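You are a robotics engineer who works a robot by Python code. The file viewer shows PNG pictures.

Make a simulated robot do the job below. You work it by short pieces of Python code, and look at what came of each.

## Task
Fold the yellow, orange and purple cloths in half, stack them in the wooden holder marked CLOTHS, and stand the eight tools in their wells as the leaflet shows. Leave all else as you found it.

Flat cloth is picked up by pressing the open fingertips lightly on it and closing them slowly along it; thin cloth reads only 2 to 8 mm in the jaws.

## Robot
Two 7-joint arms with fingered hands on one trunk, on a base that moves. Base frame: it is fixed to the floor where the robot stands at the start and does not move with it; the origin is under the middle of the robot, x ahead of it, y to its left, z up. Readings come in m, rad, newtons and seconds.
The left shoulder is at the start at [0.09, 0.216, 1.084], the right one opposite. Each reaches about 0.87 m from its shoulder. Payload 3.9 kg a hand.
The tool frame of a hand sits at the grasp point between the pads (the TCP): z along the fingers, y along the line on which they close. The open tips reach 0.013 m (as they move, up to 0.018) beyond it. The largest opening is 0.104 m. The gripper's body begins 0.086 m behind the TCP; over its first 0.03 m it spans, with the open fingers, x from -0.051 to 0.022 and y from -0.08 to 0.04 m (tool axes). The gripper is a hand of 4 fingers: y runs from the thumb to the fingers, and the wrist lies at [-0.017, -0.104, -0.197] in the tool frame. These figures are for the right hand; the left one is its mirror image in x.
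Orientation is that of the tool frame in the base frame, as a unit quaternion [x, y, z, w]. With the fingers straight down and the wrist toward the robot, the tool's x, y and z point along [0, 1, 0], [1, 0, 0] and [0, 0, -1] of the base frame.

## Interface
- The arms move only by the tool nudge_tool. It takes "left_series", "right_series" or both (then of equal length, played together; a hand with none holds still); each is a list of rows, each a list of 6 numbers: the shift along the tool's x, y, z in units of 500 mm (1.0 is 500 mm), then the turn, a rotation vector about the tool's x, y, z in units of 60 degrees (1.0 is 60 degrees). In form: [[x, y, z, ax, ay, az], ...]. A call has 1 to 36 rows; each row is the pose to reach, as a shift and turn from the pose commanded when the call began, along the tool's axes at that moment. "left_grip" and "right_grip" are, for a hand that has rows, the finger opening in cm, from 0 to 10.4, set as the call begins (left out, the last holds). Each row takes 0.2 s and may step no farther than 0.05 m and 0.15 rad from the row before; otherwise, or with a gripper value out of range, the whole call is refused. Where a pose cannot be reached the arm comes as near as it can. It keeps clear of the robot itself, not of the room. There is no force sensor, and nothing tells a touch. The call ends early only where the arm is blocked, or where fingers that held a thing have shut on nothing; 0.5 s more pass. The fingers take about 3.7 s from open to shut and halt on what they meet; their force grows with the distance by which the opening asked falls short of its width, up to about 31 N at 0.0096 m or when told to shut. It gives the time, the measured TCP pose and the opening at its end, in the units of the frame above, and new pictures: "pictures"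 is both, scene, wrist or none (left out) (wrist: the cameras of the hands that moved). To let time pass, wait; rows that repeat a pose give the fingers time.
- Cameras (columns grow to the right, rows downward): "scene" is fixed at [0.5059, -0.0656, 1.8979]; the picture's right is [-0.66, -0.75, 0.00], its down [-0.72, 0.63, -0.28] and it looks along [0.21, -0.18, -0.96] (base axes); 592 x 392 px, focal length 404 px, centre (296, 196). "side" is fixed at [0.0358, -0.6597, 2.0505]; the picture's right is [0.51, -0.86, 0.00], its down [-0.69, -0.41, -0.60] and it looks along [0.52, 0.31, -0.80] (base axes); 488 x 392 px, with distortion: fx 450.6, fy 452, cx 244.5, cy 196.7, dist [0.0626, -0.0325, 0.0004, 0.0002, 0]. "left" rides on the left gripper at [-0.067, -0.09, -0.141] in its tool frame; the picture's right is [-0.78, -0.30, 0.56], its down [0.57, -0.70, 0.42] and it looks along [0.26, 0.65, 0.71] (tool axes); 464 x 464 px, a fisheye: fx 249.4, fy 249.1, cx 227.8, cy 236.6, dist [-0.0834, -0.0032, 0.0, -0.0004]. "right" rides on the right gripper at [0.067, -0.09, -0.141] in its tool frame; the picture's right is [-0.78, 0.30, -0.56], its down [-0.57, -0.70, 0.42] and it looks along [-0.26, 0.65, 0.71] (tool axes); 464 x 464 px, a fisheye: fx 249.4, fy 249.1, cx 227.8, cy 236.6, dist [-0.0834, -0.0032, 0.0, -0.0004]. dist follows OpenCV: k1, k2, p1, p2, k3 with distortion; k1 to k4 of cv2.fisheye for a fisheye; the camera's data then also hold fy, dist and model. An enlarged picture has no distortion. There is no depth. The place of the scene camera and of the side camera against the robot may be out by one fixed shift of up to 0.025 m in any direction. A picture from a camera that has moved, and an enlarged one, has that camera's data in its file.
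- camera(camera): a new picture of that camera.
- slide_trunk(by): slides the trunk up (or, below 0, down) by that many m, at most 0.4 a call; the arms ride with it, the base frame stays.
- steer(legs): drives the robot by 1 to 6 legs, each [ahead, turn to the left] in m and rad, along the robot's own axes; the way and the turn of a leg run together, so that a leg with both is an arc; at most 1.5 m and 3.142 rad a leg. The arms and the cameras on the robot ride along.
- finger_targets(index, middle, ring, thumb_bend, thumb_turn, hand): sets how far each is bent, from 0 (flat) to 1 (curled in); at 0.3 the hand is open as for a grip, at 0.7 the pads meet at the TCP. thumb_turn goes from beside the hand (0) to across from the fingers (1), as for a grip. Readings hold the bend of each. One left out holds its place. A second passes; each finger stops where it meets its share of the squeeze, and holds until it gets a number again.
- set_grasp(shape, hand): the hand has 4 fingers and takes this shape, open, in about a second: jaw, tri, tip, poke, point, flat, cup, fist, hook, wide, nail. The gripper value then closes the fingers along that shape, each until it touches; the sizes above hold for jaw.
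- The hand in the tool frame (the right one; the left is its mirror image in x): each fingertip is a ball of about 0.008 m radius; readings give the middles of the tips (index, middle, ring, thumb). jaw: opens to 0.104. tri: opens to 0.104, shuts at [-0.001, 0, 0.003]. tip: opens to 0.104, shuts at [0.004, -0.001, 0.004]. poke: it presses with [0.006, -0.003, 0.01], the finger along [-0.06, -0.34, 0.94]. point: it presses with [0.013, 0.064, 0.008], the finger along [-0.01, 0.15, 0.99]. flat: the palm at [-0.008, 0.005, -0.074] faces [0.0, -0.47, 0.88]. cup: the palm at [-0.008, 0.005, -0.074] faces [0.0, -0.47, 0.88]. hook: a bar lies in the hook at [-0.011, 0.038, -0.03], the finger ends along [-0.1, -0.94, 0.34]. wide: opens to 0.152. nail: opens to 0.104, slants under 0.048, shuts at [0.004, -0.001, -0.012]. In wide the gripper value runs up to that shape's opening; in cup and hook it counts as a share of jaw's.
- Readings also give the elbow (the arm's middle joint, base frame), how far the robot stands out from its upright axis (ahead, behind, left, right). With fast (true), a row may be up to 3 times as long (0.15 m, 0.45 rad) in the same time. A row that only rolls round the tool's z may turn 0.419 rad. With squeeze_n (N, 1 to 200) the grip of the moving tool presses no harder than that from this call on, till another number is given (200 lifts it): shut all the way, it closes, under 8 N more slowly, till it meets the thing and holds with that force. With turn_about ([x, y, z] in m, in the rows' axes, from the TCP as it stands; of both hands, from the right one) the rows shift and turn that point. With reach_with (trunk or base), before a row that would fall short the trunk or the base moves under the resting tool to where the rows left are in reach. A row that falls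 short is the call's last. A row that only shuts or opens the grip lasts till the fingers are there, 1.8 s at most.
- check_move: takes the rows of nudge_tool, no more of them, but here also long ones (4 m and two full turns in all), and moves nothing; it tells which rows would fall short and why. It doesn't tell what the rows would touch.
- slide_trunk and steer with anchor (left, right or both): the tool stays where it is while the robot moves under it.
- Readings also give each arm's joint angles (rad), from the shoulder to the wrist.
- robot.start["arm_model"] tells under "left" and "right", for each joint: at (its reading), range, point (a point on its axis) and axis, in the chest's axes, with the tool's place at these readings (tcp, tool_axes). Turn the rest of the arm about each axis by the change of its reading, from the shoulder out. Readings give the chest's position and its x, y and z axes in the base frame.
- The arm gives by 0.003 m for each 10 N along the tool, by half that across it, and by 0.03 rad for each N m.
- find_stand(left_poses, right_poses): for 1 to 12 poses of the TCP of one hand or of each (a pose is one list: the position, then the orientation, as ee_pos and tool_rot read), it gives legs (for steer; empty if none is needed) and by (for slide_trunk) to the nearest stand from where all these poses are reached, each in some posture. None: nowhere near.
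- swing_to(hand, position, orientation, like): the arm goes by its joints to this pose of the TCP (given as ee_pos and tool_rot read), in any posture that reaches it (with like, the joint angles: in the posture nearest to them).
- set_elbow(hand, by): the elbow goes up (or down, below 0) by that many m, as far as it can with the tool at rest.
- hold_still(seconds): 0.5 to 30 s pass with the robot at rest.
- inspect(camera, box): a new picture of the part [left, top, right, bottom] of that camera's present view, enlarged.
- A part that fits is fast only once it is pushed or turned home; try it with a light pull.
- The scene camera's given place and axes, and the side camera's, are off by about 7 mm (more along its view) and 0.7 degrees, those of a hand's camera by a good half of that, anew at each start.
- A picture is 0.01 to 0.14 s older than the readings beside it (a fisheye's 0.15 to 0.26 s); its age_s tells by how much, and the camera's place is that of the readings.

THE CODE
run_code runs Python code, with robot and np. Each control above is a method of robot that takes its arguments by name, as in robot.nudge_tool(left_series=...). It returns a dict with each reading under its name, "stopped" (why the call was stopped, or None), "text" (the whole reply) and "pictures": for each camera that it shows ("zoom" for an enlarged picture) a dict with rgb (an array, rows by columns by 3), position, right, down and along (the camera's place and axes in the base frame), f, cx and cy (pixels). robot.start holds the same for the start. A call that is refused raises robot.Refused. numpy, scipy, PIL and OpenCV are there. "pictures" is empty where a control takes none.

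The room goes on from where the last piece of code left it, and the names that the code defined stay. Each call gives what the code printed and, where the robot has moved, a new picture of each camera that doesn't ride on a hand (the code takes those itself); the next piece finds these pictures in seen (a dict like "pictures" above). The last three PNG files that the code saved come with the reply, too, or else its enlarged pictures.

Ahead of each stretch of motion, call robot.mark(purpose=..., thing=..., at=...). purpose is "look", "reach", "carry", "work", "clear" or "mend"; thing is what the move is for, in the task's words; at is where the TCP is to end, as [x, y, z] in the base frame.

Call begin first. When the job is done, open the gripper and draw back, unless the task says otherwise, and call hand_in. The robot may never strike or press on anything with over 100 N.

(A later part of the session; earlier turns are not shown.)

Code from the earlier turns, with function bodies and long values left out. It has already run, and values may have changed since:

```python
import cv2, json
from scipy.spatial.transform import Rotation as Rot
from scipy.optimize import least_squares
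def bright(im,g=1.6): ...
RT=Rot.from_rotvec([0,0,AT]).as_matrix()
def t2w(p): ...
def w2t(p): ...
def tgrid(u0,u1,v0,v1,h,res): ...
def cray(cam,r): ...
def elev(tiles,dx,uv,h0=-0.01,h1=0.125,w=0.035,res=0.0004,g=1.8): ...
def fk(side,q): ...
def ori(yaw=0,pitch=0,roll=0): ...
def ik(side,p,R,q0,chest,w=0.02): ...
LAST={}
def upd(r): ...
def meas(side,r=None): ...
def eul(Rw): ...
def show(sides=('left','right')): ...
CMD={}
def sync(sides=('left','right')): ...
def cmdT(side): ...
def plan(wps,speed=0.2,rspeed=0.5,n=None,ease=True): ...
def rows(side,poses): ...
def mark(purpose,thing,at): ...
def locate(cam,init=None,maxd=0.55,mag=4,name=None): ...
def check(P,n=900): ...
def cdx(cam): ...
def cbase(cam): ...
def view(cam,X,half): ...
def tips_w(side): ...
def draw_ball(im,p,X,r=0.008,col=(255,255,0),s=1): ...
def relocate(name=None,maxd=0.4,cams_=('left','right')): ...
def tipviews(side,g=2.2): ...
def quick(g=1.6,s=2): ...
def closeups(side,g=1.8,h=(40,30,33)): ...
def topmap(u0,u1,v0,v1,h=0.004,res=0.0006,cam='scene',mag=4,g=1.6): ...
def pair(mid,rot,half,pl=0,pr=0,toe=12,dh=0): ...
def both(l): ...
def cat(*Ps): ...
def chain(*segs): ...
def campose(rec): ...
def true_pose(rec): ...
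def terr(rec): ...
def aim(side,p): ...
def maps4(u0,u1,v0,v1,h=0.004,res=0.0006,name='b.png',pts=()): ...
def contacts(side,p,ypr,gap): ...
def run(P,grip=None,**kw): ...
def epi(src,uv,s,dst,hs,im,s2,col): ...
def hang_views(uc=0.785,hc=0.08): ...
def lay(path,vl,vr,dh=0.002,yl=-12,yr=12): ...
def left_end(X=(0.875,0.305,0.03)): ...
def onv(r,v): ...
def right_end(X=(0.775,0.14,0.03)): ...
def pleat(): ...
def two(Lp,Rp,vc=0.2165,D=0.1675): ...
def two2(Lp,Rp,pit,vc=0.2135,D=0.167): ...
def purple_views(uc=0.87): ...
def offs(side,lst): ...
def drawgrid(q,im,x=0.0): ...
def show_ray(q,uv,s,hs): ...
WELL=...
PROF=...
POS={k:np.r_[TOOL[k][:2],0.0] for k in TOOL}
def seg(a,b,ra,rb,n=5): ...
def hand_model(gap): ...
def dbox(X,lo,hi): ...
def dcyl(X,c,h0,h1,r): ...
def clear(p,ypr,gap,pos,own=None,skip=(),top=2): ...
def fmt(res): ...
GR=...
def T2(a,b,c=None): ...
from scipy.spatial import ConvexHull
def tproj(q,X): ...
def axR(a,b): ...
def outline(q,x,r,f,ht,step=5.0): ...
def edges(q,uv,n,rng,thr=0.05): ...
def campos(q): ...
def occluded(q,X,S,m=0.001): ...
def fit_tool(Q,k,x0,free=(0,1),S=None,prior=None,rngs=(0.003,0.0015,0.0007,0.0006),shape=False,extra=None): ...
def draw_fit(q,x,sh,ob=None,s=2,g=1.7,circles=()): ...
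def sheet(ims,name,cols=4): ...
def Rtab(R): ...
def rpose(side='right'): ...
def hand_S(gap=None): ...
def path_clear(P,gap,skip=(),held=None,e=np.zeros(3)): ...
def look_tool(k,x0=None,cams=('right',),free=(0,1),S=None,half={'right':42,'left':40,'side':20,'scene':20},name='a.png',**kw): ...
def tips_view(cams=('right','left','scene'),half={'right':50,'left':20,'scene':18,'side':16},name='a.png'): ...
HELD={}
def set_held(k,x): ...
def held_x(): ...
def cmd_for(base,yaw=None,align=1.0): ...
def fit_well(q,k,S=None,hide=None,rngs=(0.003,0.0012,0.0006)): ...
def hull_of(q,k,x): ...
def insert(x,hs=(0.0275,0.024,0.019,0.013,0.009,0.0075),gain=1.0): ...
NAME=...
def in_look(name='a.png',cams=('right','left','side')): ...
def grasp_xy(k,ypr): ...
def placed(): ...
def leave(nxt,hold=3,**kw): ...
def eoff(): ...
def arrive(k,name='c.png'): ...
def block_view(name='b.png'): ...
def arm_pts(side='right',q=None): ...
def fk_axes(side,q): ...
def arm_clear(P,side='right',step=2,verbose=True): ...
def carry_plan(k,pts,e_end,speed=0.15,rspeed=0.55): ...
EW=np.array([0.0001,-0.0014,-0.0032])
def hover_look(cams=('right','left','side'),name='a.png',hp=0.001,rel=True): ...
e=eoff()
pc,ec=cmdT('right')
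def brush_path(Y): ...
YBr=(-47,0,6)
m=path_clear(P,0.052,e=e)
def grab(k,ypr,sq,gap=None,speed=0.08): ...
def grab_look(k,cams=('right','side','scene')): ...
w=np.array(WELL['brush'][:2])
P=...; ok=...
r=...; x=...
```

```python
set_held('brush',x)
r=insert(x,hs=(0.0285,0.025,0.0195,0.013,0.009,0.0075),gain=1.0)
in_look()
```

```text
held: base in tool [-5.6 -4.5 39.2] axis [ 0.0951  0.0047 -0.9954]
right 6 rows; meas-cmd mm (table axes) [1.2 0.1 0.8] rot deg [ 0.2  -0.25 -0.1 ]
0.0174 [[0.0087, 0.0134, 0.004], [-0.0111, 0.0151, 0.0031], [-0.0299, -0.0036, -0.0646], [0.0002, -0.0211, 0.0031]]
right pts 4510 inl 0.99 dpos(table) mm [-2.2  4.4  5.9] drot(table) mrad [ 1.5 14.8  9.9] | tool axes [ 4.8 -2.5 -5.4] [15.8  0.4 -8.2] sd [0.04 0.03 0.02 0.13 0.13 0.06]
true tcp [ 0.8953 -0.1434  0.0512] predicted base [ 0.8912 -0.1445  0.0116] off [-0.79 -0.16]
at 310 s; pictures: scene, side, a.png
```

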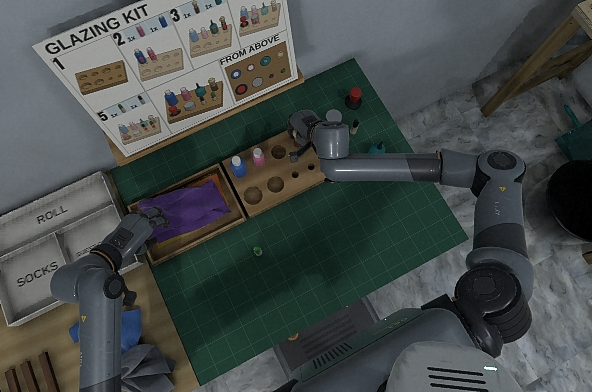

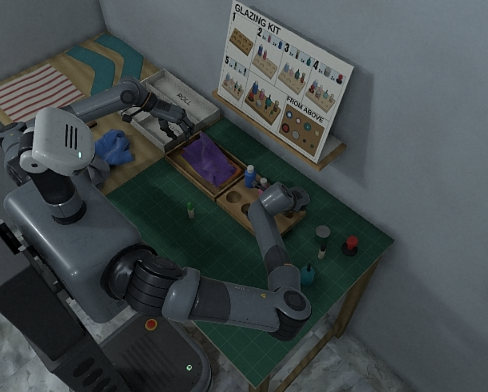

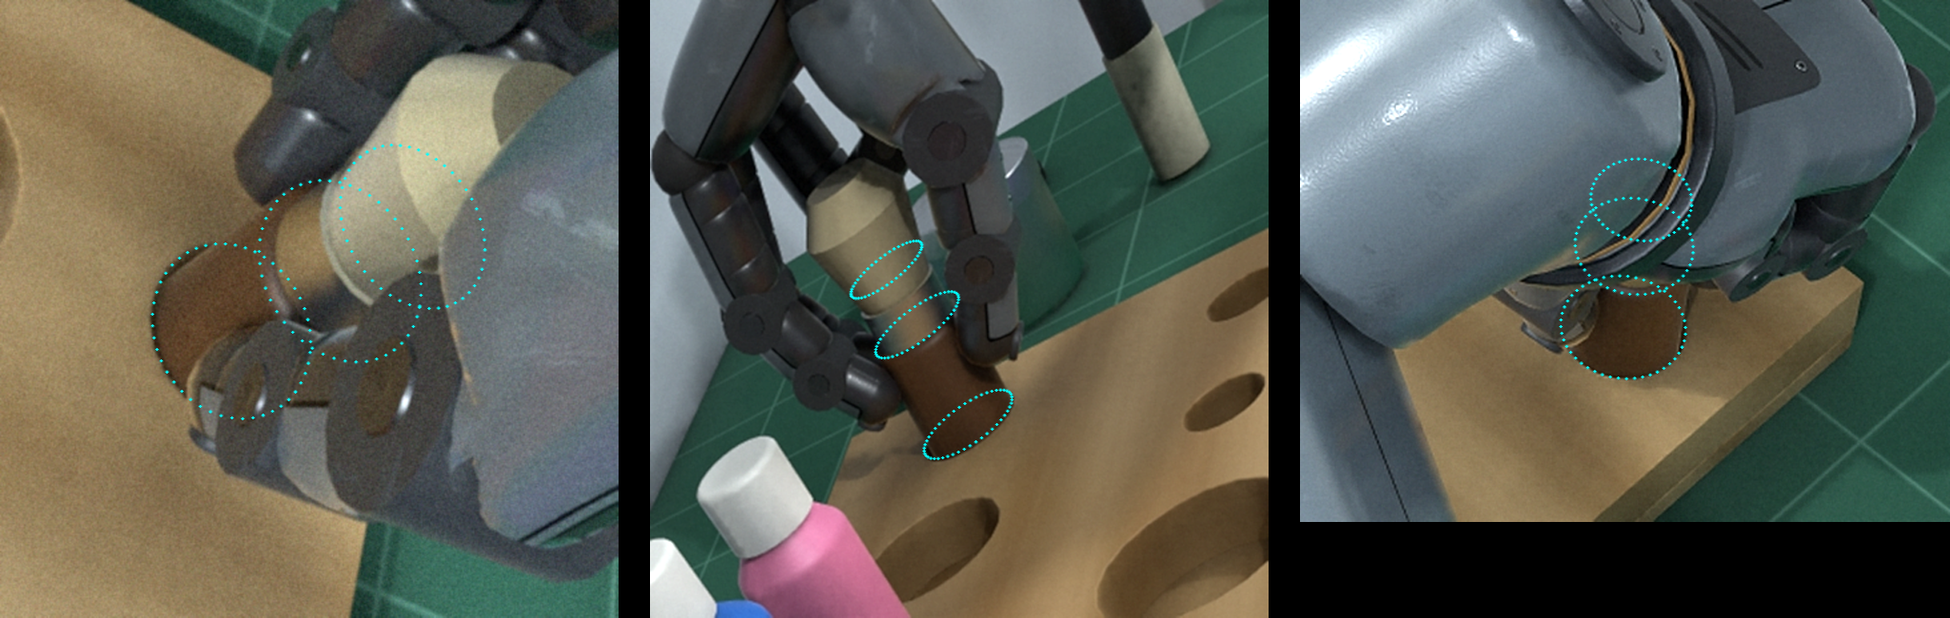

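```python
rr=robot.camera(camera='right');print({k:v for k,v in rr['pictures']['right'].items() if k!='rgb'},rr.get('t'));print(rr['text'][:400])
in_look()
```

```text
{'position': array([ 0.7606, -0.2835,  1.0018]), 'right': array([-0.009 , -0.8809,  0.4733]), 'down': array([-0.8287, -0.2583, -0.4966]), 'along': array([ 0.5597, -0.3966, -0.7275]), 'f': 249.4, 'cx': 227.8, 'cy': 236.6, 'fy': 249.1, 'dist': array([-0.0834, -0.0032,  0.    , -0.0004]), 'model': 'fisheye', 'age_s': 0.225} None
taken
right pts 4517 inl 0.99 dpos(table) mm [-2.2  4.4  5.9] drot(table) mrad [ 1.5 14.7  9.9] | tool axes [ 4.9 -2.5 -5.4] [15.8  0.3 -8.2] sd [0.04 0.03 0.02 0.12 0.13 0.06]
true tcp [ 0.8953 -0.1434  0.0512] predicted base [ 0.8912 -0.1445  0.0116] off [-0.8  -0.16]
at 310 s; pictures: a.png
```

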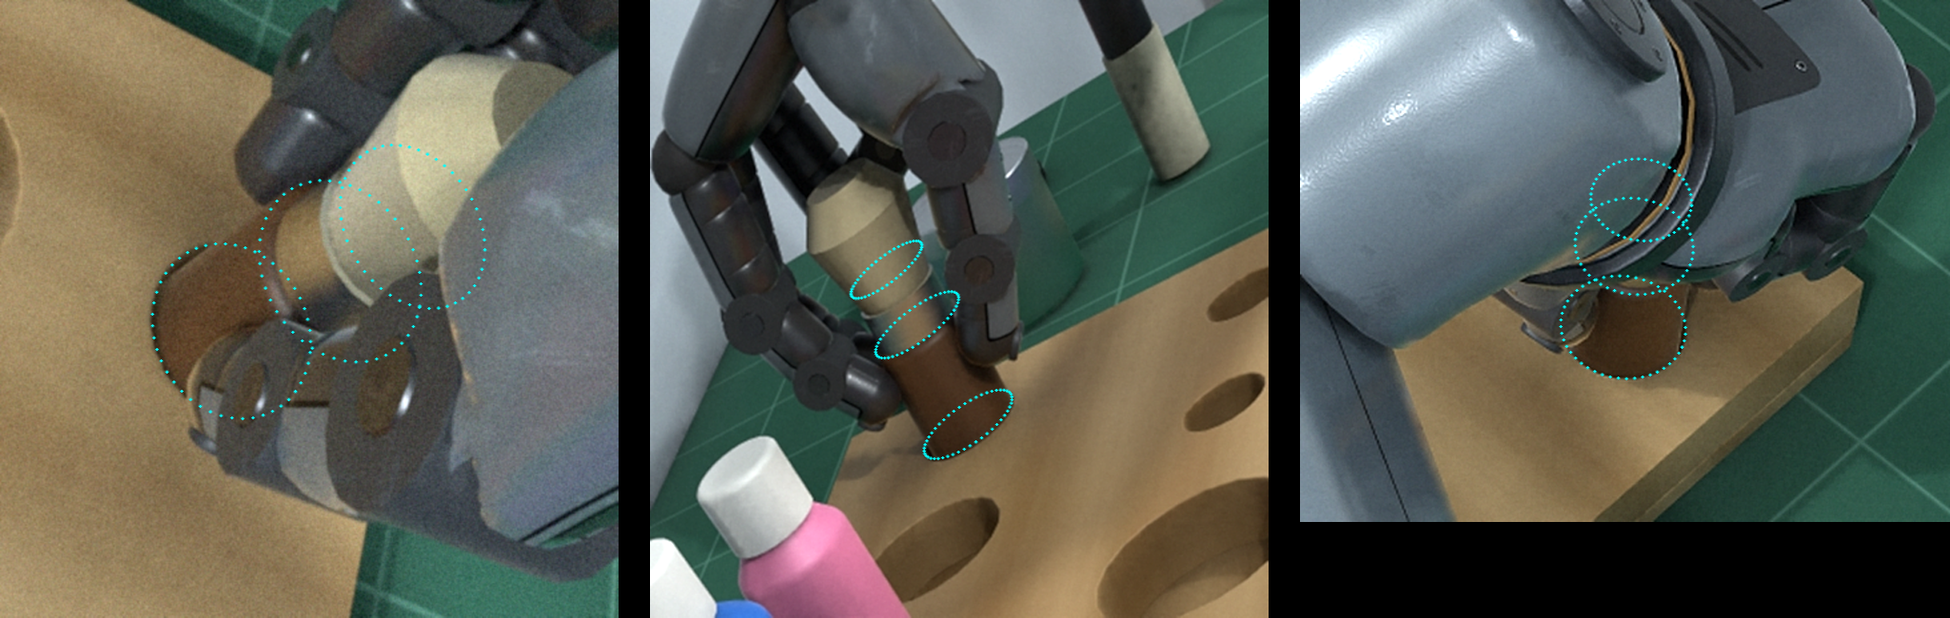

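```python
placed()
def place_options(k,gap,yaws,rolls=(0,),pitches=(0,),h=None,n=10,grasp_too=True):
    h=h or GR[k][0];w_=np.array([*WELL[k][:2],0.006]);pos2=dict(POS);pos2[k]=w_;out=[]
    for ya in yaws:
        for ro in rolls:
            for pi in pitches:
                Y=(ya,pi,ro);o=ori(*Y)@np.array([-0.0005,-0.0035,0.0035]);p=np.r_[w_[:2]-o[:2],h+0.0075]
                b=sorted(sum([clear(p+[0,0,dh],Y,gap,pos2,skip=(k,'mat'),top=2) for dh in(0,0.02,0.04,0.06)],[]))
                own=[x_ for x_ in clear(p,Y,GR[k][1]-0.005,pos2,own=k,top=30) if '*' in x_[1]]
                out.append((b[0][0],Y,fmt(b[:1]),fmt([x_ for x_ in b if x_[1]!=b[0][1]][:1]),fmt(own)))
    for o in sorted(out,reverse=True)[:n]: print(o[1:])
place_options('teal',0.052,range(-20,50,10),rolls=(0,-5,-10),n=14)
```

```text
((30, 0, -5), 'block/indextip 12', 'pink/index 13', 'teal*/thumb -1')
((20, 0, -5), 'block/indextip 12', 'brush/ring 12', 'teal*/thumb -1')
((20, 0, -10), 'block/indextip 11', 'pink/index 15', 'teal*/thumb -1')
((10, 0, -10), 'block/indextip 11', 'brush/ring 13', 'teal*/thumb -1')
((0, 0, -10), 'block/indextip 11', 'brush/ring 12', 'teal*/thumb -1')
((30, 0, 0), 'brush/ring 11', 'block/indextip 12', 'teal*/thumb -1')
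((-10, 0, -10), 'brush/ring 10', 'block/indextip 11', 'teal*/thumb -1')
((10, 0, -5), 'brush/ring 10', 'block/indextip 12', 'teal*/thumb -1')
((0, 0, -5), 'brush/ring 8', 'block/indextip 12', 'teal*/thumb -1')
((30, 0, -10), 'pink/index 8', 'block/indextip 11', 'teal*/thumb -1')
((20, 0, 0), 'brush/ring 8', 'block/indextip 12', 'teal*/thumb -1')
((40, 0, 0), 'pink/index 8', 'block/indextip 12', 'teal*/thumb -1')
((-10, 0, -5), 'brush/ring 7', 'block/indextip 12', 'teal*/thumb -1')
((-20, 0, -10), 'brush/ring 6', 'block/indextip 11', 'teal*/thumb -1')
at 310 s; pictures: none, as the robot has not moved
```

```python
def release_rows(n=3,dy=-0.004):
    pc,ec=cmdT('right');d=ori(*ec)@np.array([0,dy,0]);d[2]=0
    return {'right':[(t2w(pc+d*(i+1)/n),CMD['right'][1]) for i in range(n)]},pc+d,ec
def next_path(rel,nxt,**kw):
    keep=CMD['right'];CMD['right']=rel['right'][-1];P2=plan({'right':nxt},**kw);CMD['right']=keep;return cat(rel,P2)
def go_next(P,gap,k,e,mm=0.002):
    m=path_clear(P,gap/100,e=e);a=arm_clear(P);r=check(P,300)
    if m>mm and a>0.015 and 'every row is in reach' in r['text']:
        mark('reach',NAME[k],w2t(P['right'][-1][0]))
        r=run(P,grip=gap);block_view();return arrive(k)
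    print('NOT RUN')
e=np.array([0.001,-0.001,-0.004]);YT=(20,0,-5);g=grasp_xy('teal',YT)
rel,pc,ec=release_rows(3,-0.003)
P=next_path(rel,[(pc+[0,0,0.04],ec),(pc+[-0.008,-0.01,0.072],(-3,0,4)),((0.83,-0.235,0.135),(9,0,0)),((g[0]+0.006,g[1]+0.01,0.128),(19,0,-5)),((g[0]-0.001,g[1]+0.001,0.112),YT)],speed=0.16)
x=go_next(P,5.4,'teal',e)
```

```text
clear mm: brush/index 6@2, block/middletip 9@0, teal/thumbtip 19@13, bracket/middle 20@5, mat/middletip 35@0, shelf/palm 39@6
arm clear mm: shelf 97@0, leaflet 106@0, bracket 123@0 | end q [ 0.61  1.86 -1.1   2.31  0.84 -0.5   0.8 ] elbow [ 0.38 -0.5   0.46] err 0.0
check(15 rows): every row is in reach
right 15 rows; meas-cmd mm (table axes) [ 0.8 -0.4 -0. ] rot deg [-0.26 -0.09 -0.12]
right pts 4996 inl 0.99 dpos(table) mm [-3.6  2.2  2.5] drot(table) mrad [ 1.1 14.2  7.6] | tool axes [ 3.  -2.7 -2.8] [12.2  5.9 -8.7] sd [0.03 0.03 0.02 0.1  0.11 0.05]
true tcp [ 0.768  -0.3258  0.1078] [19.82 -0.02 -5.16] elbow [ 0.38 -0.5   0.46] gap 0.0543
teal base [ 0.7664 -0.3257  0.    ] tilt deg [0. 0.] fit 67/67 sd [0.07 0.06]
moved mm [ 0.3  -0.05]
at 313 s; pictures: scene, side, b.png, c.png
```

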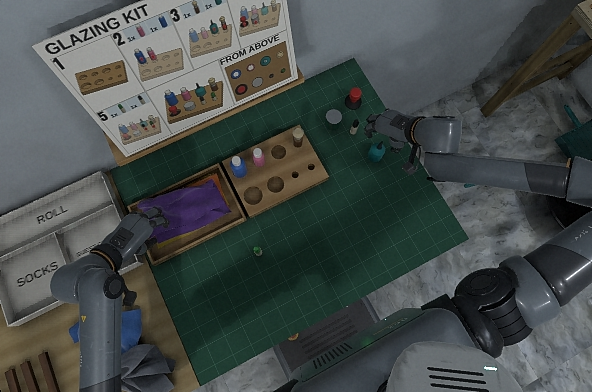

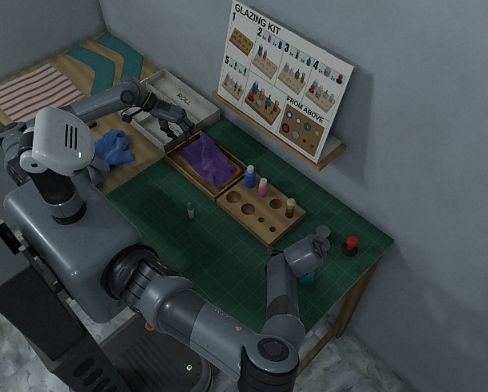

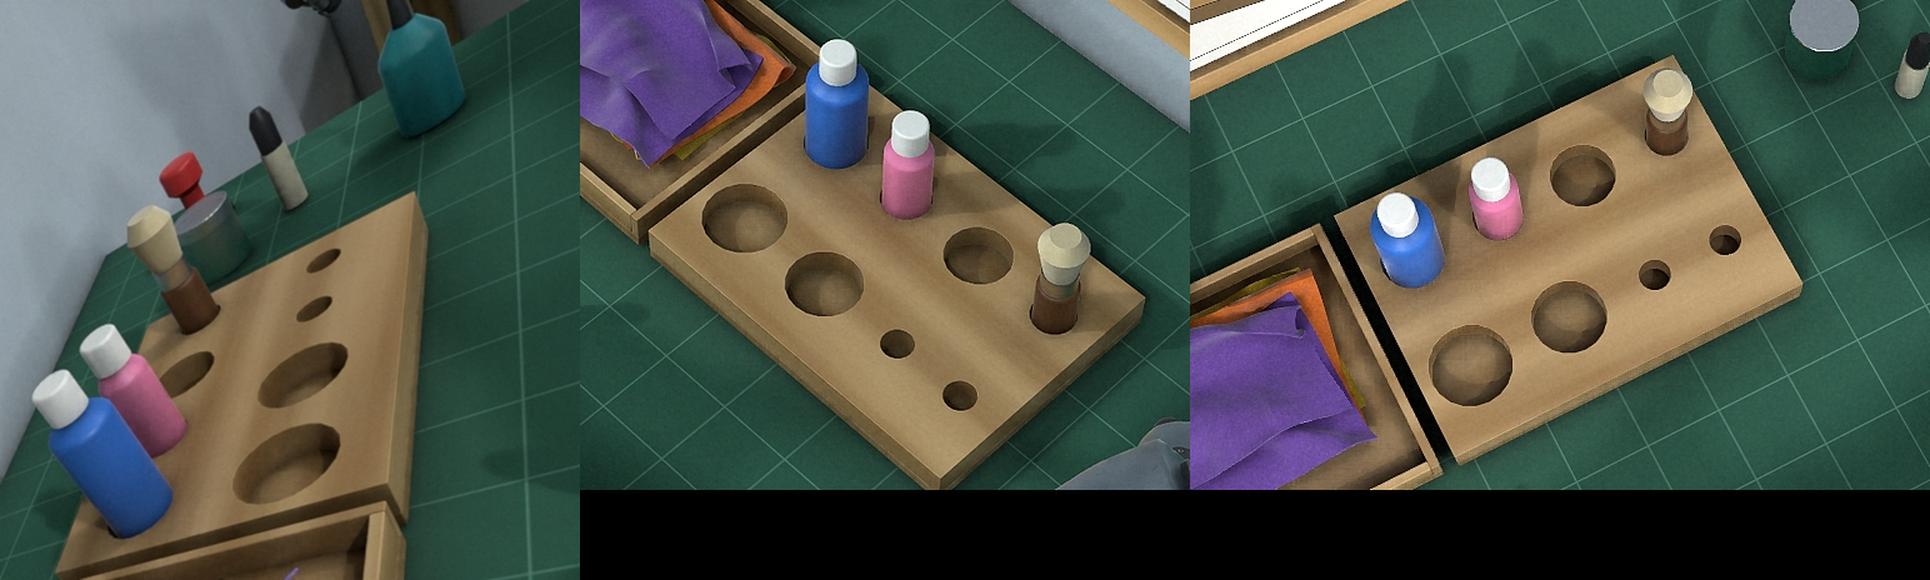

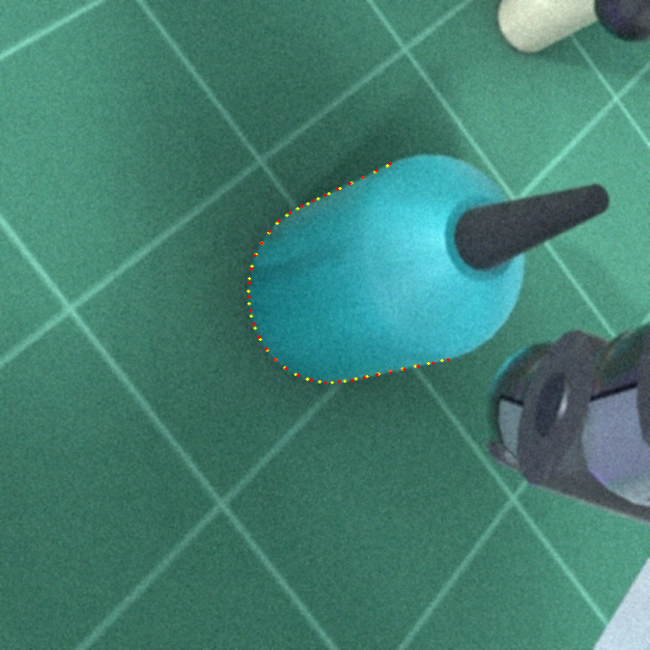

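```python
r=grab('teal',YT,6)
if r: x=grab_look('teal',cams=('right','scene','side'))
```

```text
arm clear mm: teal 129@5, mat 170@5, black 203@5 | end q [ 0.42  1.69 -1.06  2.19  0.58 -0.48  0.91] elbow [ 0.4  -0.5   0.41] err 0.0
clear mm: teal/thumbtip 6@4, black/middle 21@5, mat/indextip 30@5
right 6 rows; meas-cmd mm (table axes) [ 0.9 -0.1 -0. ] rot deg [-0.21  0.01 -0.12]
right 1 rows; meas-cmd mm (table axes) [ 0.9 -0.4  0.1] rot deg [-0.21  0.01 -0.12]
gap 0.0325 tips [[0.0094, 0.0221, 0.0038], [-0.0101, 0.0232, 0.0033], [-0.0298, -0.0068, -0.0585], [-0.0006, -0.0248, 0.0034]] t 316.8
right pts 5552 inl 0.99 dpos(table) mm [-3.7  2.7  2.4] drot(table) mrad [ 2.  13.7  6.9] | tool axes [ 3.6 -2.6 -2.7] [11.5  6.5 -7.9] sd [0.02 0.02 0.02 0.08 0.1  0.06]
true tcp [ 0.7674 -0.3237  0.0431] want [ 0.7674 -0.3244  0.043 ]
teal base [ 0.7659 -0.3259  0.    ] tilt deg [ 0.01 -0.63] fit 38/74 18/41 0/0 sd [ 0.15  0.15 11.94  6.77]
moved [-0.2 -0.2]
held: base in tool [ 2.3 -2.2 43. ] axis [-0.1001 -0.0037 -0.9949]
at 317 s; pictures: scene, side, a.png
```

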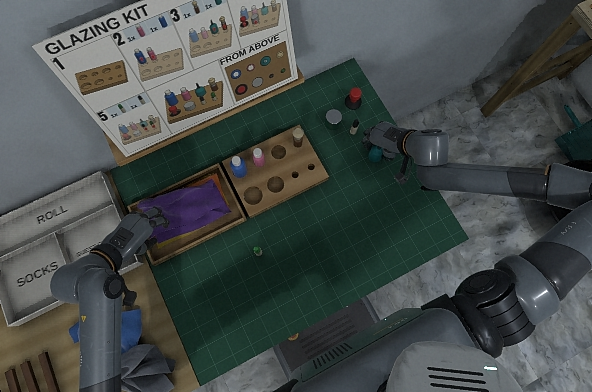

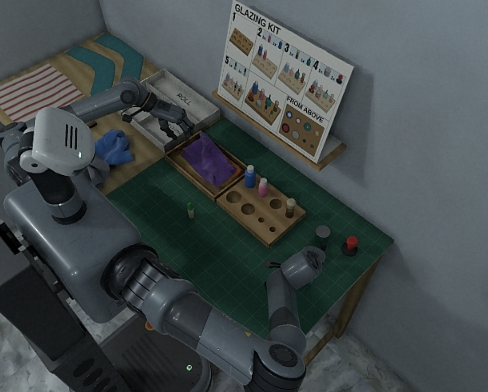

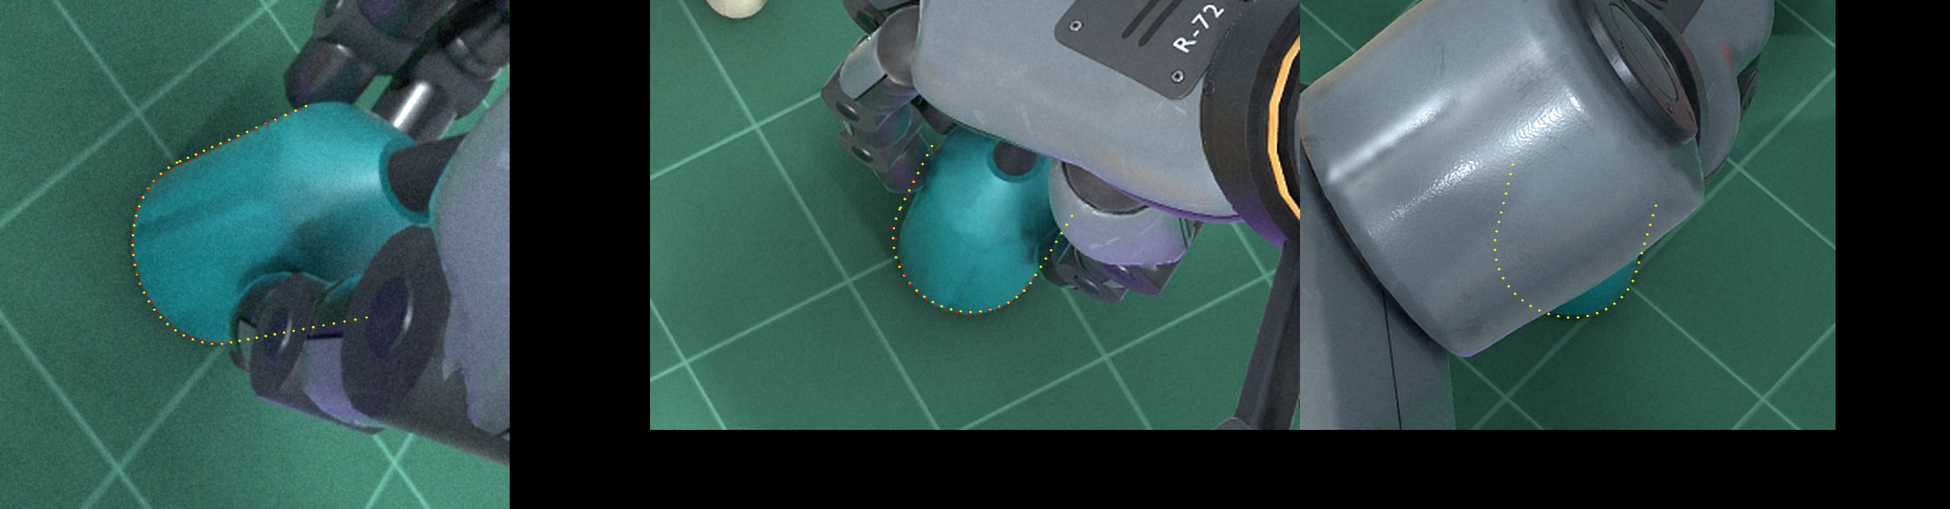

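```python
x=look_tool('teal',cams=('right','scene'),free=(0,1,2,3,4),prior=np.array([0.003,0.003,0.001,0.03,0.03]),rngs=(0.003,0.002,0.0015,0.001,0.0007),name='c.png');set_held('teal',x)
w=np.array(WELL['teal'][:2])
def carry_plan(k,pts,e_end,speed=0.15,rspeed=0.55,tail=0.002):
    e0=eoff();W_=[]
    for i,(b,yaw) in enumerate(pts):
        t=i/(len(pts)-1);p_,y_=cmd_for(b,yaw,align=min(1,0.5+t*2));W_.append((p_-(np.array(e_end)-e0)*t,y_))
    last=W_[-1];W_[-1]=(last[0]+[0,0,tail],last[1])
    P=plan({'right':W_},speed=speed,rspeed=rspeed);P['right'].append((t2w(last[0]),RT@ori(*last[1])))
    m=path_clear(P,GR[k][1]-0.004,skip=(k,),held=(k,HELD['b']),e=(e0+np.array(e_end))/2);a=arm_clear(P);r=check(P,300)
    return P,(m>0.002 and a>0.015 and 'every row is in reach' in r['text'])
def do_carry(P,ok,**kw):
    if not ok: print('NOT RUN');return None
    mark('carry',NAME[HELD['k']],w2t(P['right'][-1][0]))
    r=run(P);print(r['right_finger_gap'],r['right_fingertips']);return hover_look(**kw)
P,ok=carry_plan('teal',[((0.767,-0.32,0.025),20),((0.775,-0.265,0.055),20),((0.80,-0.15,0.062),20),((0.835,-0.094,0.055),20),((0.88,-0.0845,0.046),20),((*w,0.031),20)],[0.0006,-0.001,-0.0038],speed=0.16)
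x2=do_carry(P,ok)
```

```text
teal base [ 0.7659 -0.3264 -0.0001] tilt deg [-1.02  0.3 ] fit 45/73 17/48 sd [ 0.23  0.18  0.45 12.66  6.3 ]
held: base in tool [ 1.9 -2.3 43.2] axis [-0.0788 -0.0152 -0.9967]
clear mm: held-block/ 5@14, brush/ring 16@14, pink/index 18@11, black/middle 24@0, held-pink/ 25@13, held-brush/ 26@13
arm clear mm: shelf 86@14, leaflet 90@14, bracket 112@14 | end q [ 0.94  0.88 -1.18  1.82  0.66 -1.06  0.91] elbow [ 0.57 -0.39  0.3 ] err 0.0
check(15 rows): every row is in reach
right 15 rows; meas-cmd mm (table axes) [ 1.  -0.7 -0.5] rot deg [ 0.13 -0.04  0.25]
0.0291 [[0.009, 0.0197, 0.0033], [-0.0118, 0.022, 0.0042], [-0.0305, -0.0033, -0.0641], [-0.0006, -0.0239, 0.0032]]
right pts 4217 inl 0.99 dpos(table) mm [-4.2  4.7  1.8] drot(table) mrad [-2.2 13.4 10.7] | tool axes [ 5.7 -2.4 -2.2] [ 12.5   2.4 -11.7] sd [0.04 0.02 0.02 0.09 0.11 0.05]
  right well seen off by mm [-0.02 -0.3 ] 27/35 sd [0.09 0.15]
  left well seen off by mm [-0.29 -0.36] 40/41 sd [0.1  0.14]
  side well seen off by mm [-0.17 -0.56] 39/49 sd [0.11 0.11]
teal predicted off well mm [0.78 1.07] h 0.0296 tilt [-0.01 -0.09]
teal    fitted off well mm [1.2  3.94] h 0.0306 tilt [ 2.54 -1.46] fit 32/57 32/44 46/54 sd [0.12 0.12 0.12 6.79 5.3 ] eoff [ 1.3  0.  -5.2]
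at 320 s; pictures: scene, side, c.png, a.png
```

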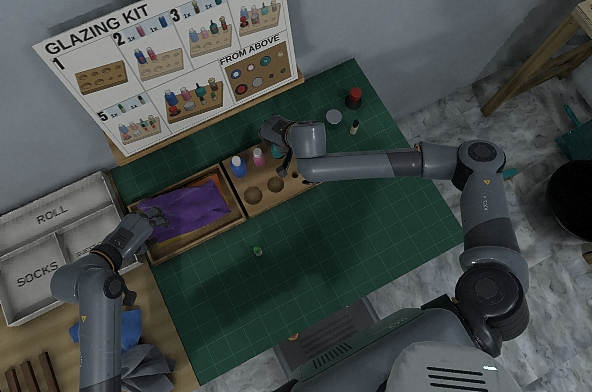

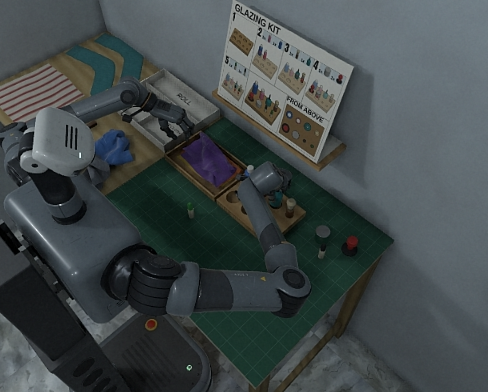

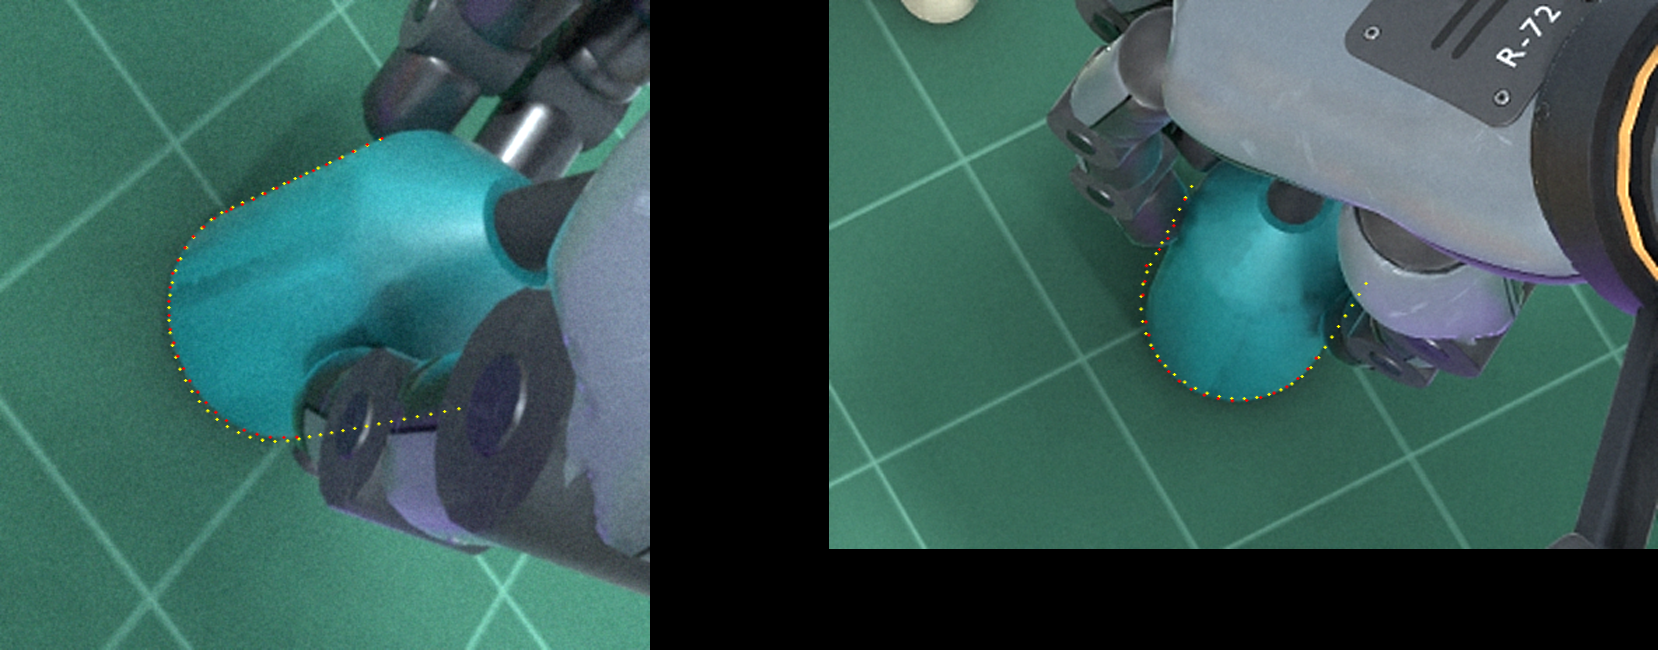

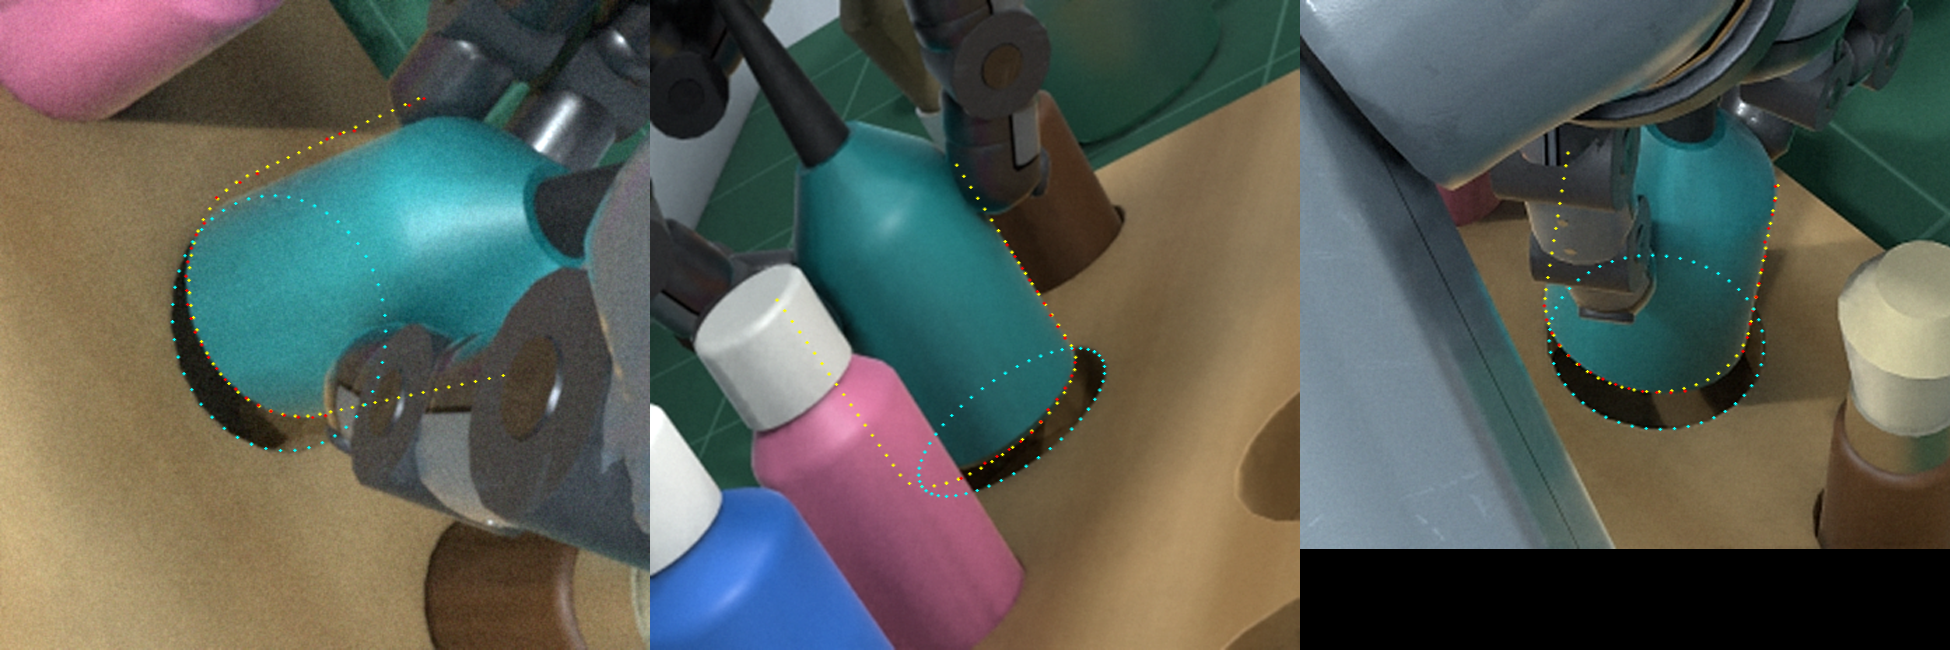

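```python
X=t2w([0.8925,-0.082,0.065])
V=[view('right',X,60),view('left',X,32),view('side',X,18),view('scene',X,24)]
sheet([cv2.resize(bright(q['rgb'],1.7),None,fx=1.8,fy=1.8,interpolation=cv2.INTER_CUBIC) for q in V],'a.png',2)
print(LAST['text'][:700]);print(LAST['right_bend'],LAST['right_finger_gap'],LAST['right_fingertips'])
```

```text
t: 320.4
left_ee_pos: [0.8442, 0.064, 0.9483]
left_tool_rot: [0.975, 0.177, 0.026, 0.129]
left_finger_gap: 0.0299
left_shape: tri
left_bend: [0.59, 0.6, 0.95, 0.58, 1.0]
left_fingertips: [[-0.0091, 0.022, 0.0042], [0.0109, 0.0222, 0.0043], [0.0298, -0.0067, -0.0545], [0.0003, -0.0231, 0.003]]
left_joint angles: [0.065, 1.126, -0.028, 2.047, 1.639, -1.002, -0.574]
left_elbow: [0.4962, 0.375, 1.069]
right_ee_pos: [0.8452, -0.304, 0.8811]
right_tool_rot: [0.671, 0.741, -0.03, 0.023]
right_finger_gap: 0.0291
right_shape: tri
right_bend: [0.61, 0.6, 1.0, 0.58, 1.0]
right_fingertips: [[0.009, 0.0197, 0.0033], [-0.0118, 0.022, 0.0042], [-0.0305, -0.0033, -0.0641], [-0.0006, -0.0239, 0.0032]]
right_
[0.61, 0.6, 1.0, 0.58, 1.0] 0.0291 [[0.009, 0.0197, 0.0033], [-0.0118, 0.022, 0.0042], [-0.0305, -0.0033, -0.0641], [-0.0006, -0.0239, 0.0032]]
at 320 s; pictures: a.png
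```

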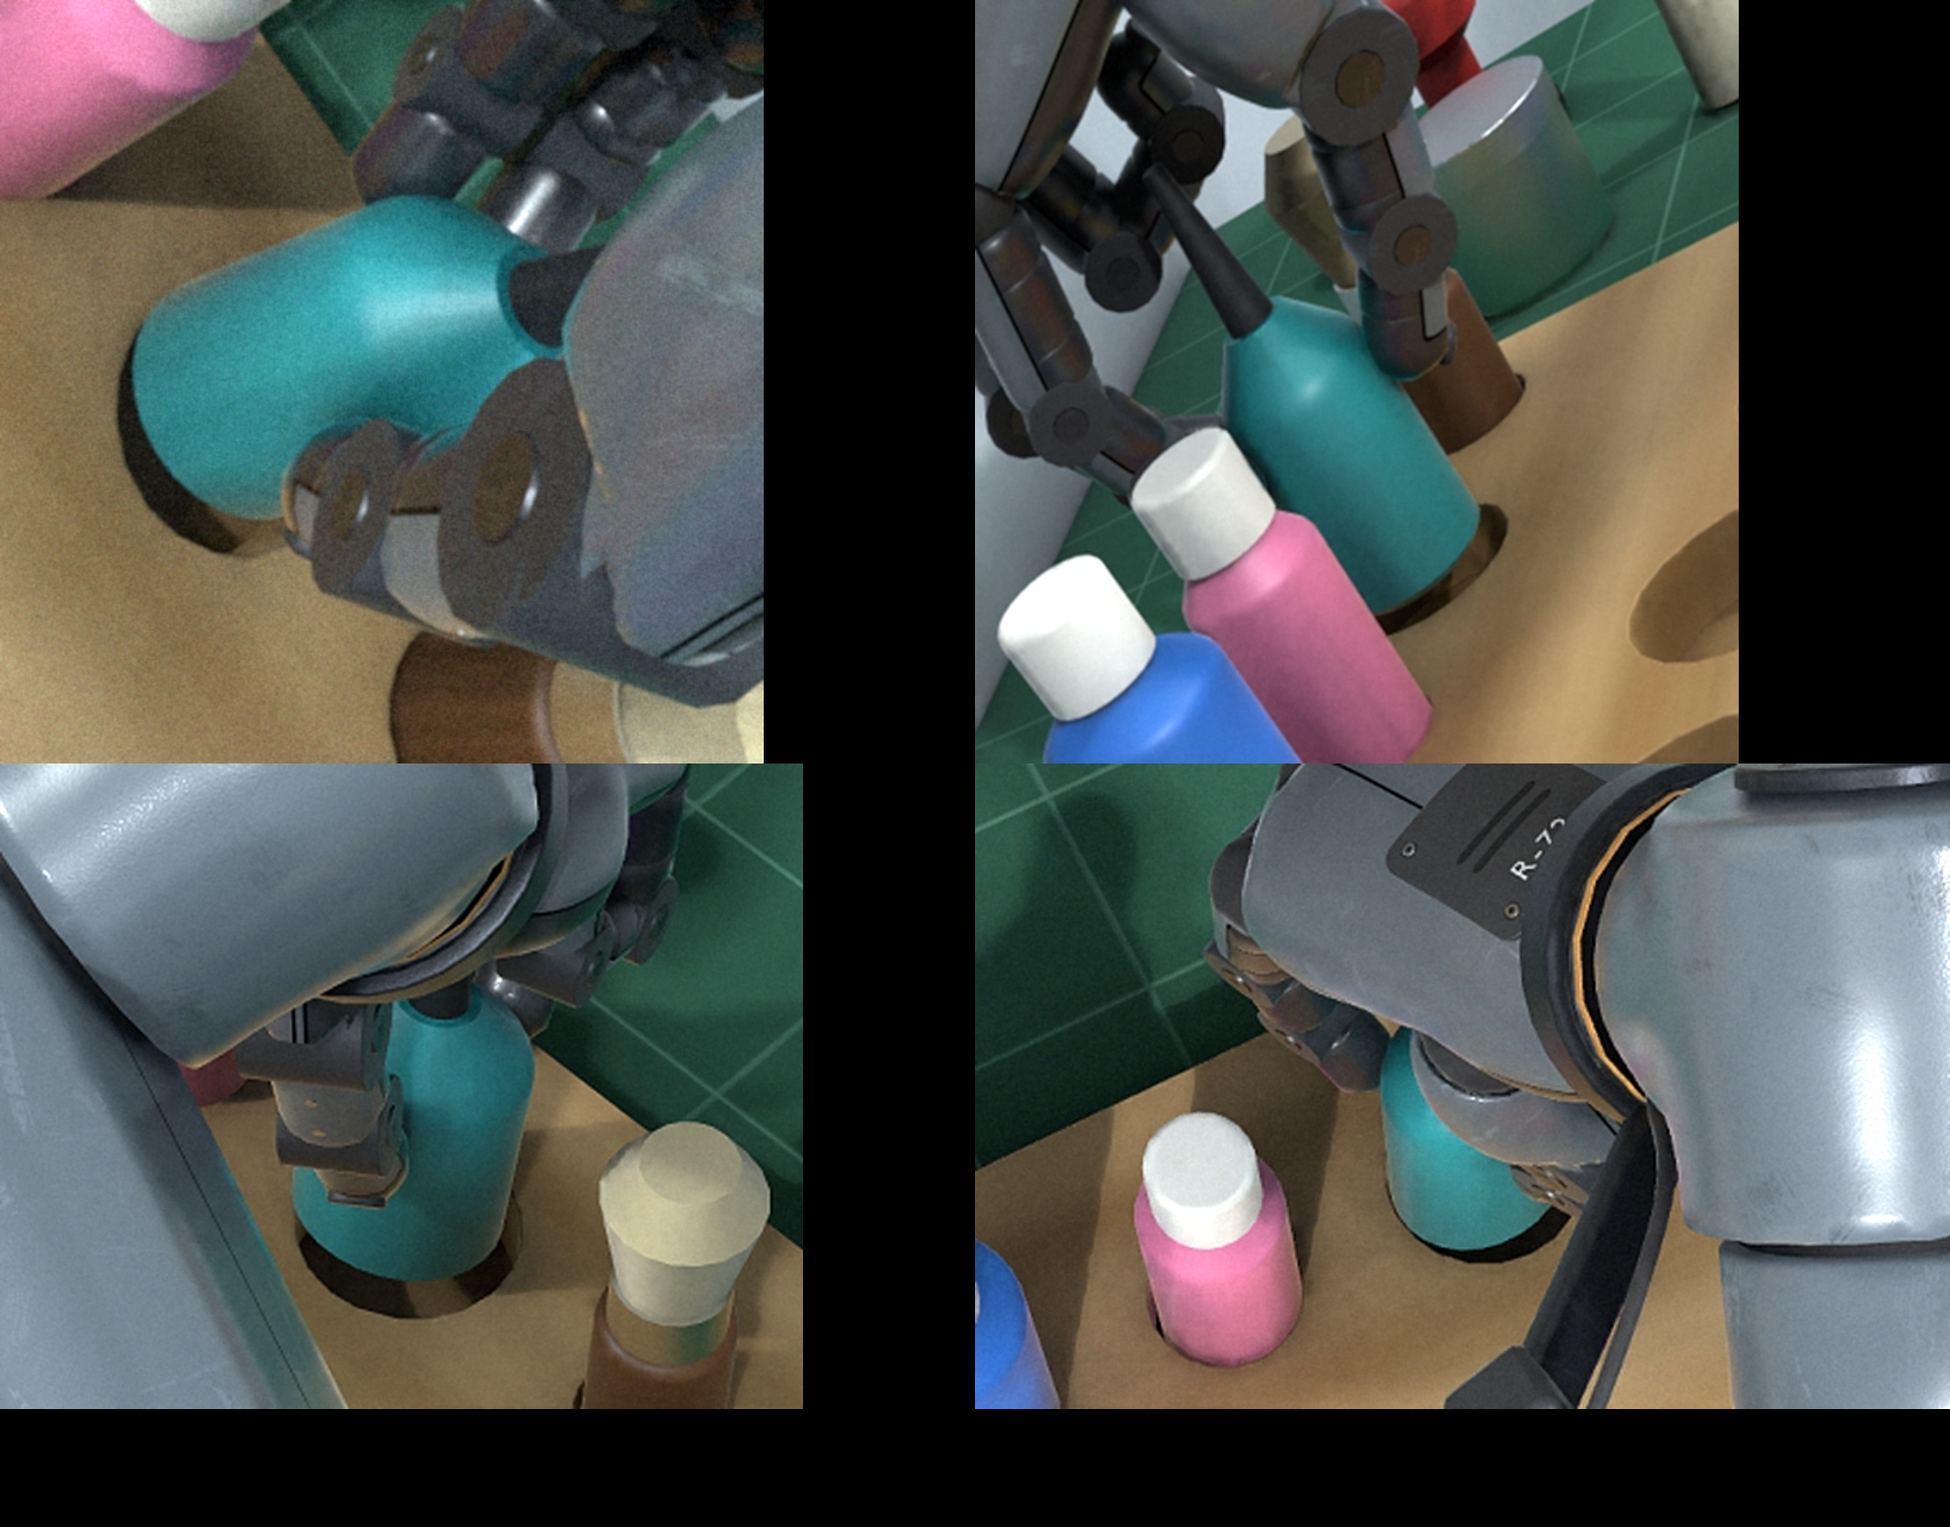

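```python
def outline_e(q,x,ab,Rz,f,ht,step=5.0):
    ph=np.linspace(0,2*np.pi,180,endpoint=False);r=0.02
    pr=[(r-f+f*np.sin(t),f-f*np.cos(t)) for t in np.linspace(0,np.pi/2,5)]+[(r,ht)]
    Lo=np.vstack([np.stack([a*np.cos(ph),a*np.sin(ph),np.full_like(ph,b)],1) for a,b in pr])
    uv=tproj(q,x[:3]+(Lo*np.r_[ab,1])@Rz.T@axR(*x[3:5]).T);H=ConvexHull(uv).vertices
    H=np.r_[H,H[0]];d=np.r_[0,np.cumsum(np.linalg.norm(np.diff(uv[H],axis=0),axis=1))]
    s=np.arange(0,d[-1],step);I=lambda s,A:np.stack([np.interp(s%d[-1],d,A[H][:,i]) for i in range(A.shape[1])],1)
    L=I(s,Lo);t=I(s+2,uv)-I(s-2,uv);n=np.stack([t[:,1],-t[:,0]],1);n/=np.linalg.norm(n,axis=1)[:,None]
    ok=L[:,2]<ht-1e-5
    return L[ok],n[ok]
def other_S(k):
    S=[]
    for j,c in POS.items():
        if j!=k:
            for h0,h1,r_ in PROF[j]: S+=[np.r_[c[:2],c[2]+h_,r_] for h_ in np.linspace(h0+min(r_*0.3,(h1-h0)/2),h1-min(r_*0.3,(h1-h0)/2),5)]
    return np.array(S)
def fit_oval(Q,x0,ab0,yaw,rngs=(0.002,0.0015,0.001,0.0007,0.0006),name='a.png'):
    z=np.r_[x0,ab0,0.];S=np.vstack([hand_S(),other_S('teal')]);z0=z.copy()
    Rz=lambda z:Rot.from_euler('z',np.radians(yaw)+z[7]).as_matrix()
    Wd=lambda z,L:z[:3]+(L*np.r_[z[5:7],1])@Rz(z).T@axR(*z[3:5]).T
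    for rg in rngs:
        obs=[]
        for q in Q:
            L,n=outline_e(q,z[:5],z[5:7],Rz(z),0.002,0.046);X=Wd(z,L);sc=np.linalg.norm(campos(q)-z[:3])/q['f']
            e,ok,b=edges(q,tproj(q,X),n,max(rg/sc,3));ok&=~occluded(q,X,S);obs.append((q,L[ok],n[ok],e[ok],sc))
        res=lambda z:[((tproj(q,Wd(z,L))-e)*n).sum(1)*sc if len(L) else np.zeros(0) for q,L,n,e,sc in obs]
        def f(z):
            e=np.concatenate(res(z))/max(rg/4,0.00018);return np.r_[np.sign(e)*np.sqrt(np.log1p(e*e))*0.5,(z-z0)/[0.003,0.003,0.001,0.03,0.03,0.08,0.1,0.3]]
        s=least_squares(f,z,x_scale=[0.001]*3+[0.02]*2+[0.03]*2+[0.1]);z=s.x
    print('off well mm',np.round((z[:2]-WELL['teal'][:2])*1000,2),'h',round(z[2],4),'tilt',np.round(np.degrees(z[3:5]),2),'widths mm (along grip, across)',np.round(z[5:7]*40,1),'dyaw',round(np.degrees(z[7]),1),['%d/%d'%((np.abs(o)<0.0003).sum(),len(o)) for o in res(z)],'sd',np.round(np.sqrt(np.diag(np.linalg.inv(s.jac.T@s.jac)))*1000,2))
    ims=[]
    for q,ob in zip(Q,obs):
        im=draw_fit(q,None,None,None,s=1.6,circles=[((*WELL['teal'][:2],0.026),WELL['teal'][2]/2)])
        L,n=outline_e(q,z[:5],z[5:7],Rz(z),0.002,0.046,9)
        for p_ in tproj(q,Wd(z,L)): cv2.circle(im,tuple(np.round(((p_+0.5)*1.6-0.5)*8).astype(int).tolist()),8,(255,255,0),-1,cv2.LINE_AA,3)
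        ims.append(im)
    sheet(ims,name,2);return z
Q=HELD['Q']+[view('scene',t2w([0.8925,-0.082,0.04]),16)]
z=fit_oval(Q,np.r_[w+[0.001,0.0025],0.030,0.0,0.0],[0.88,1.0],20)
```

```text
off well mm [-0.8   2.74] h 0.0307 tilt [ 1.96 -1.72] widths mm (along grip, across) [34.8 40.5] dyaw 2.4 ['74/74', '36/45', '58/60', '12/33'] sd [ 0.16  0.08  0.11  6.36  3.87  7.25  4.18 25.5 ]
at 320 s; pictures: a.png
```

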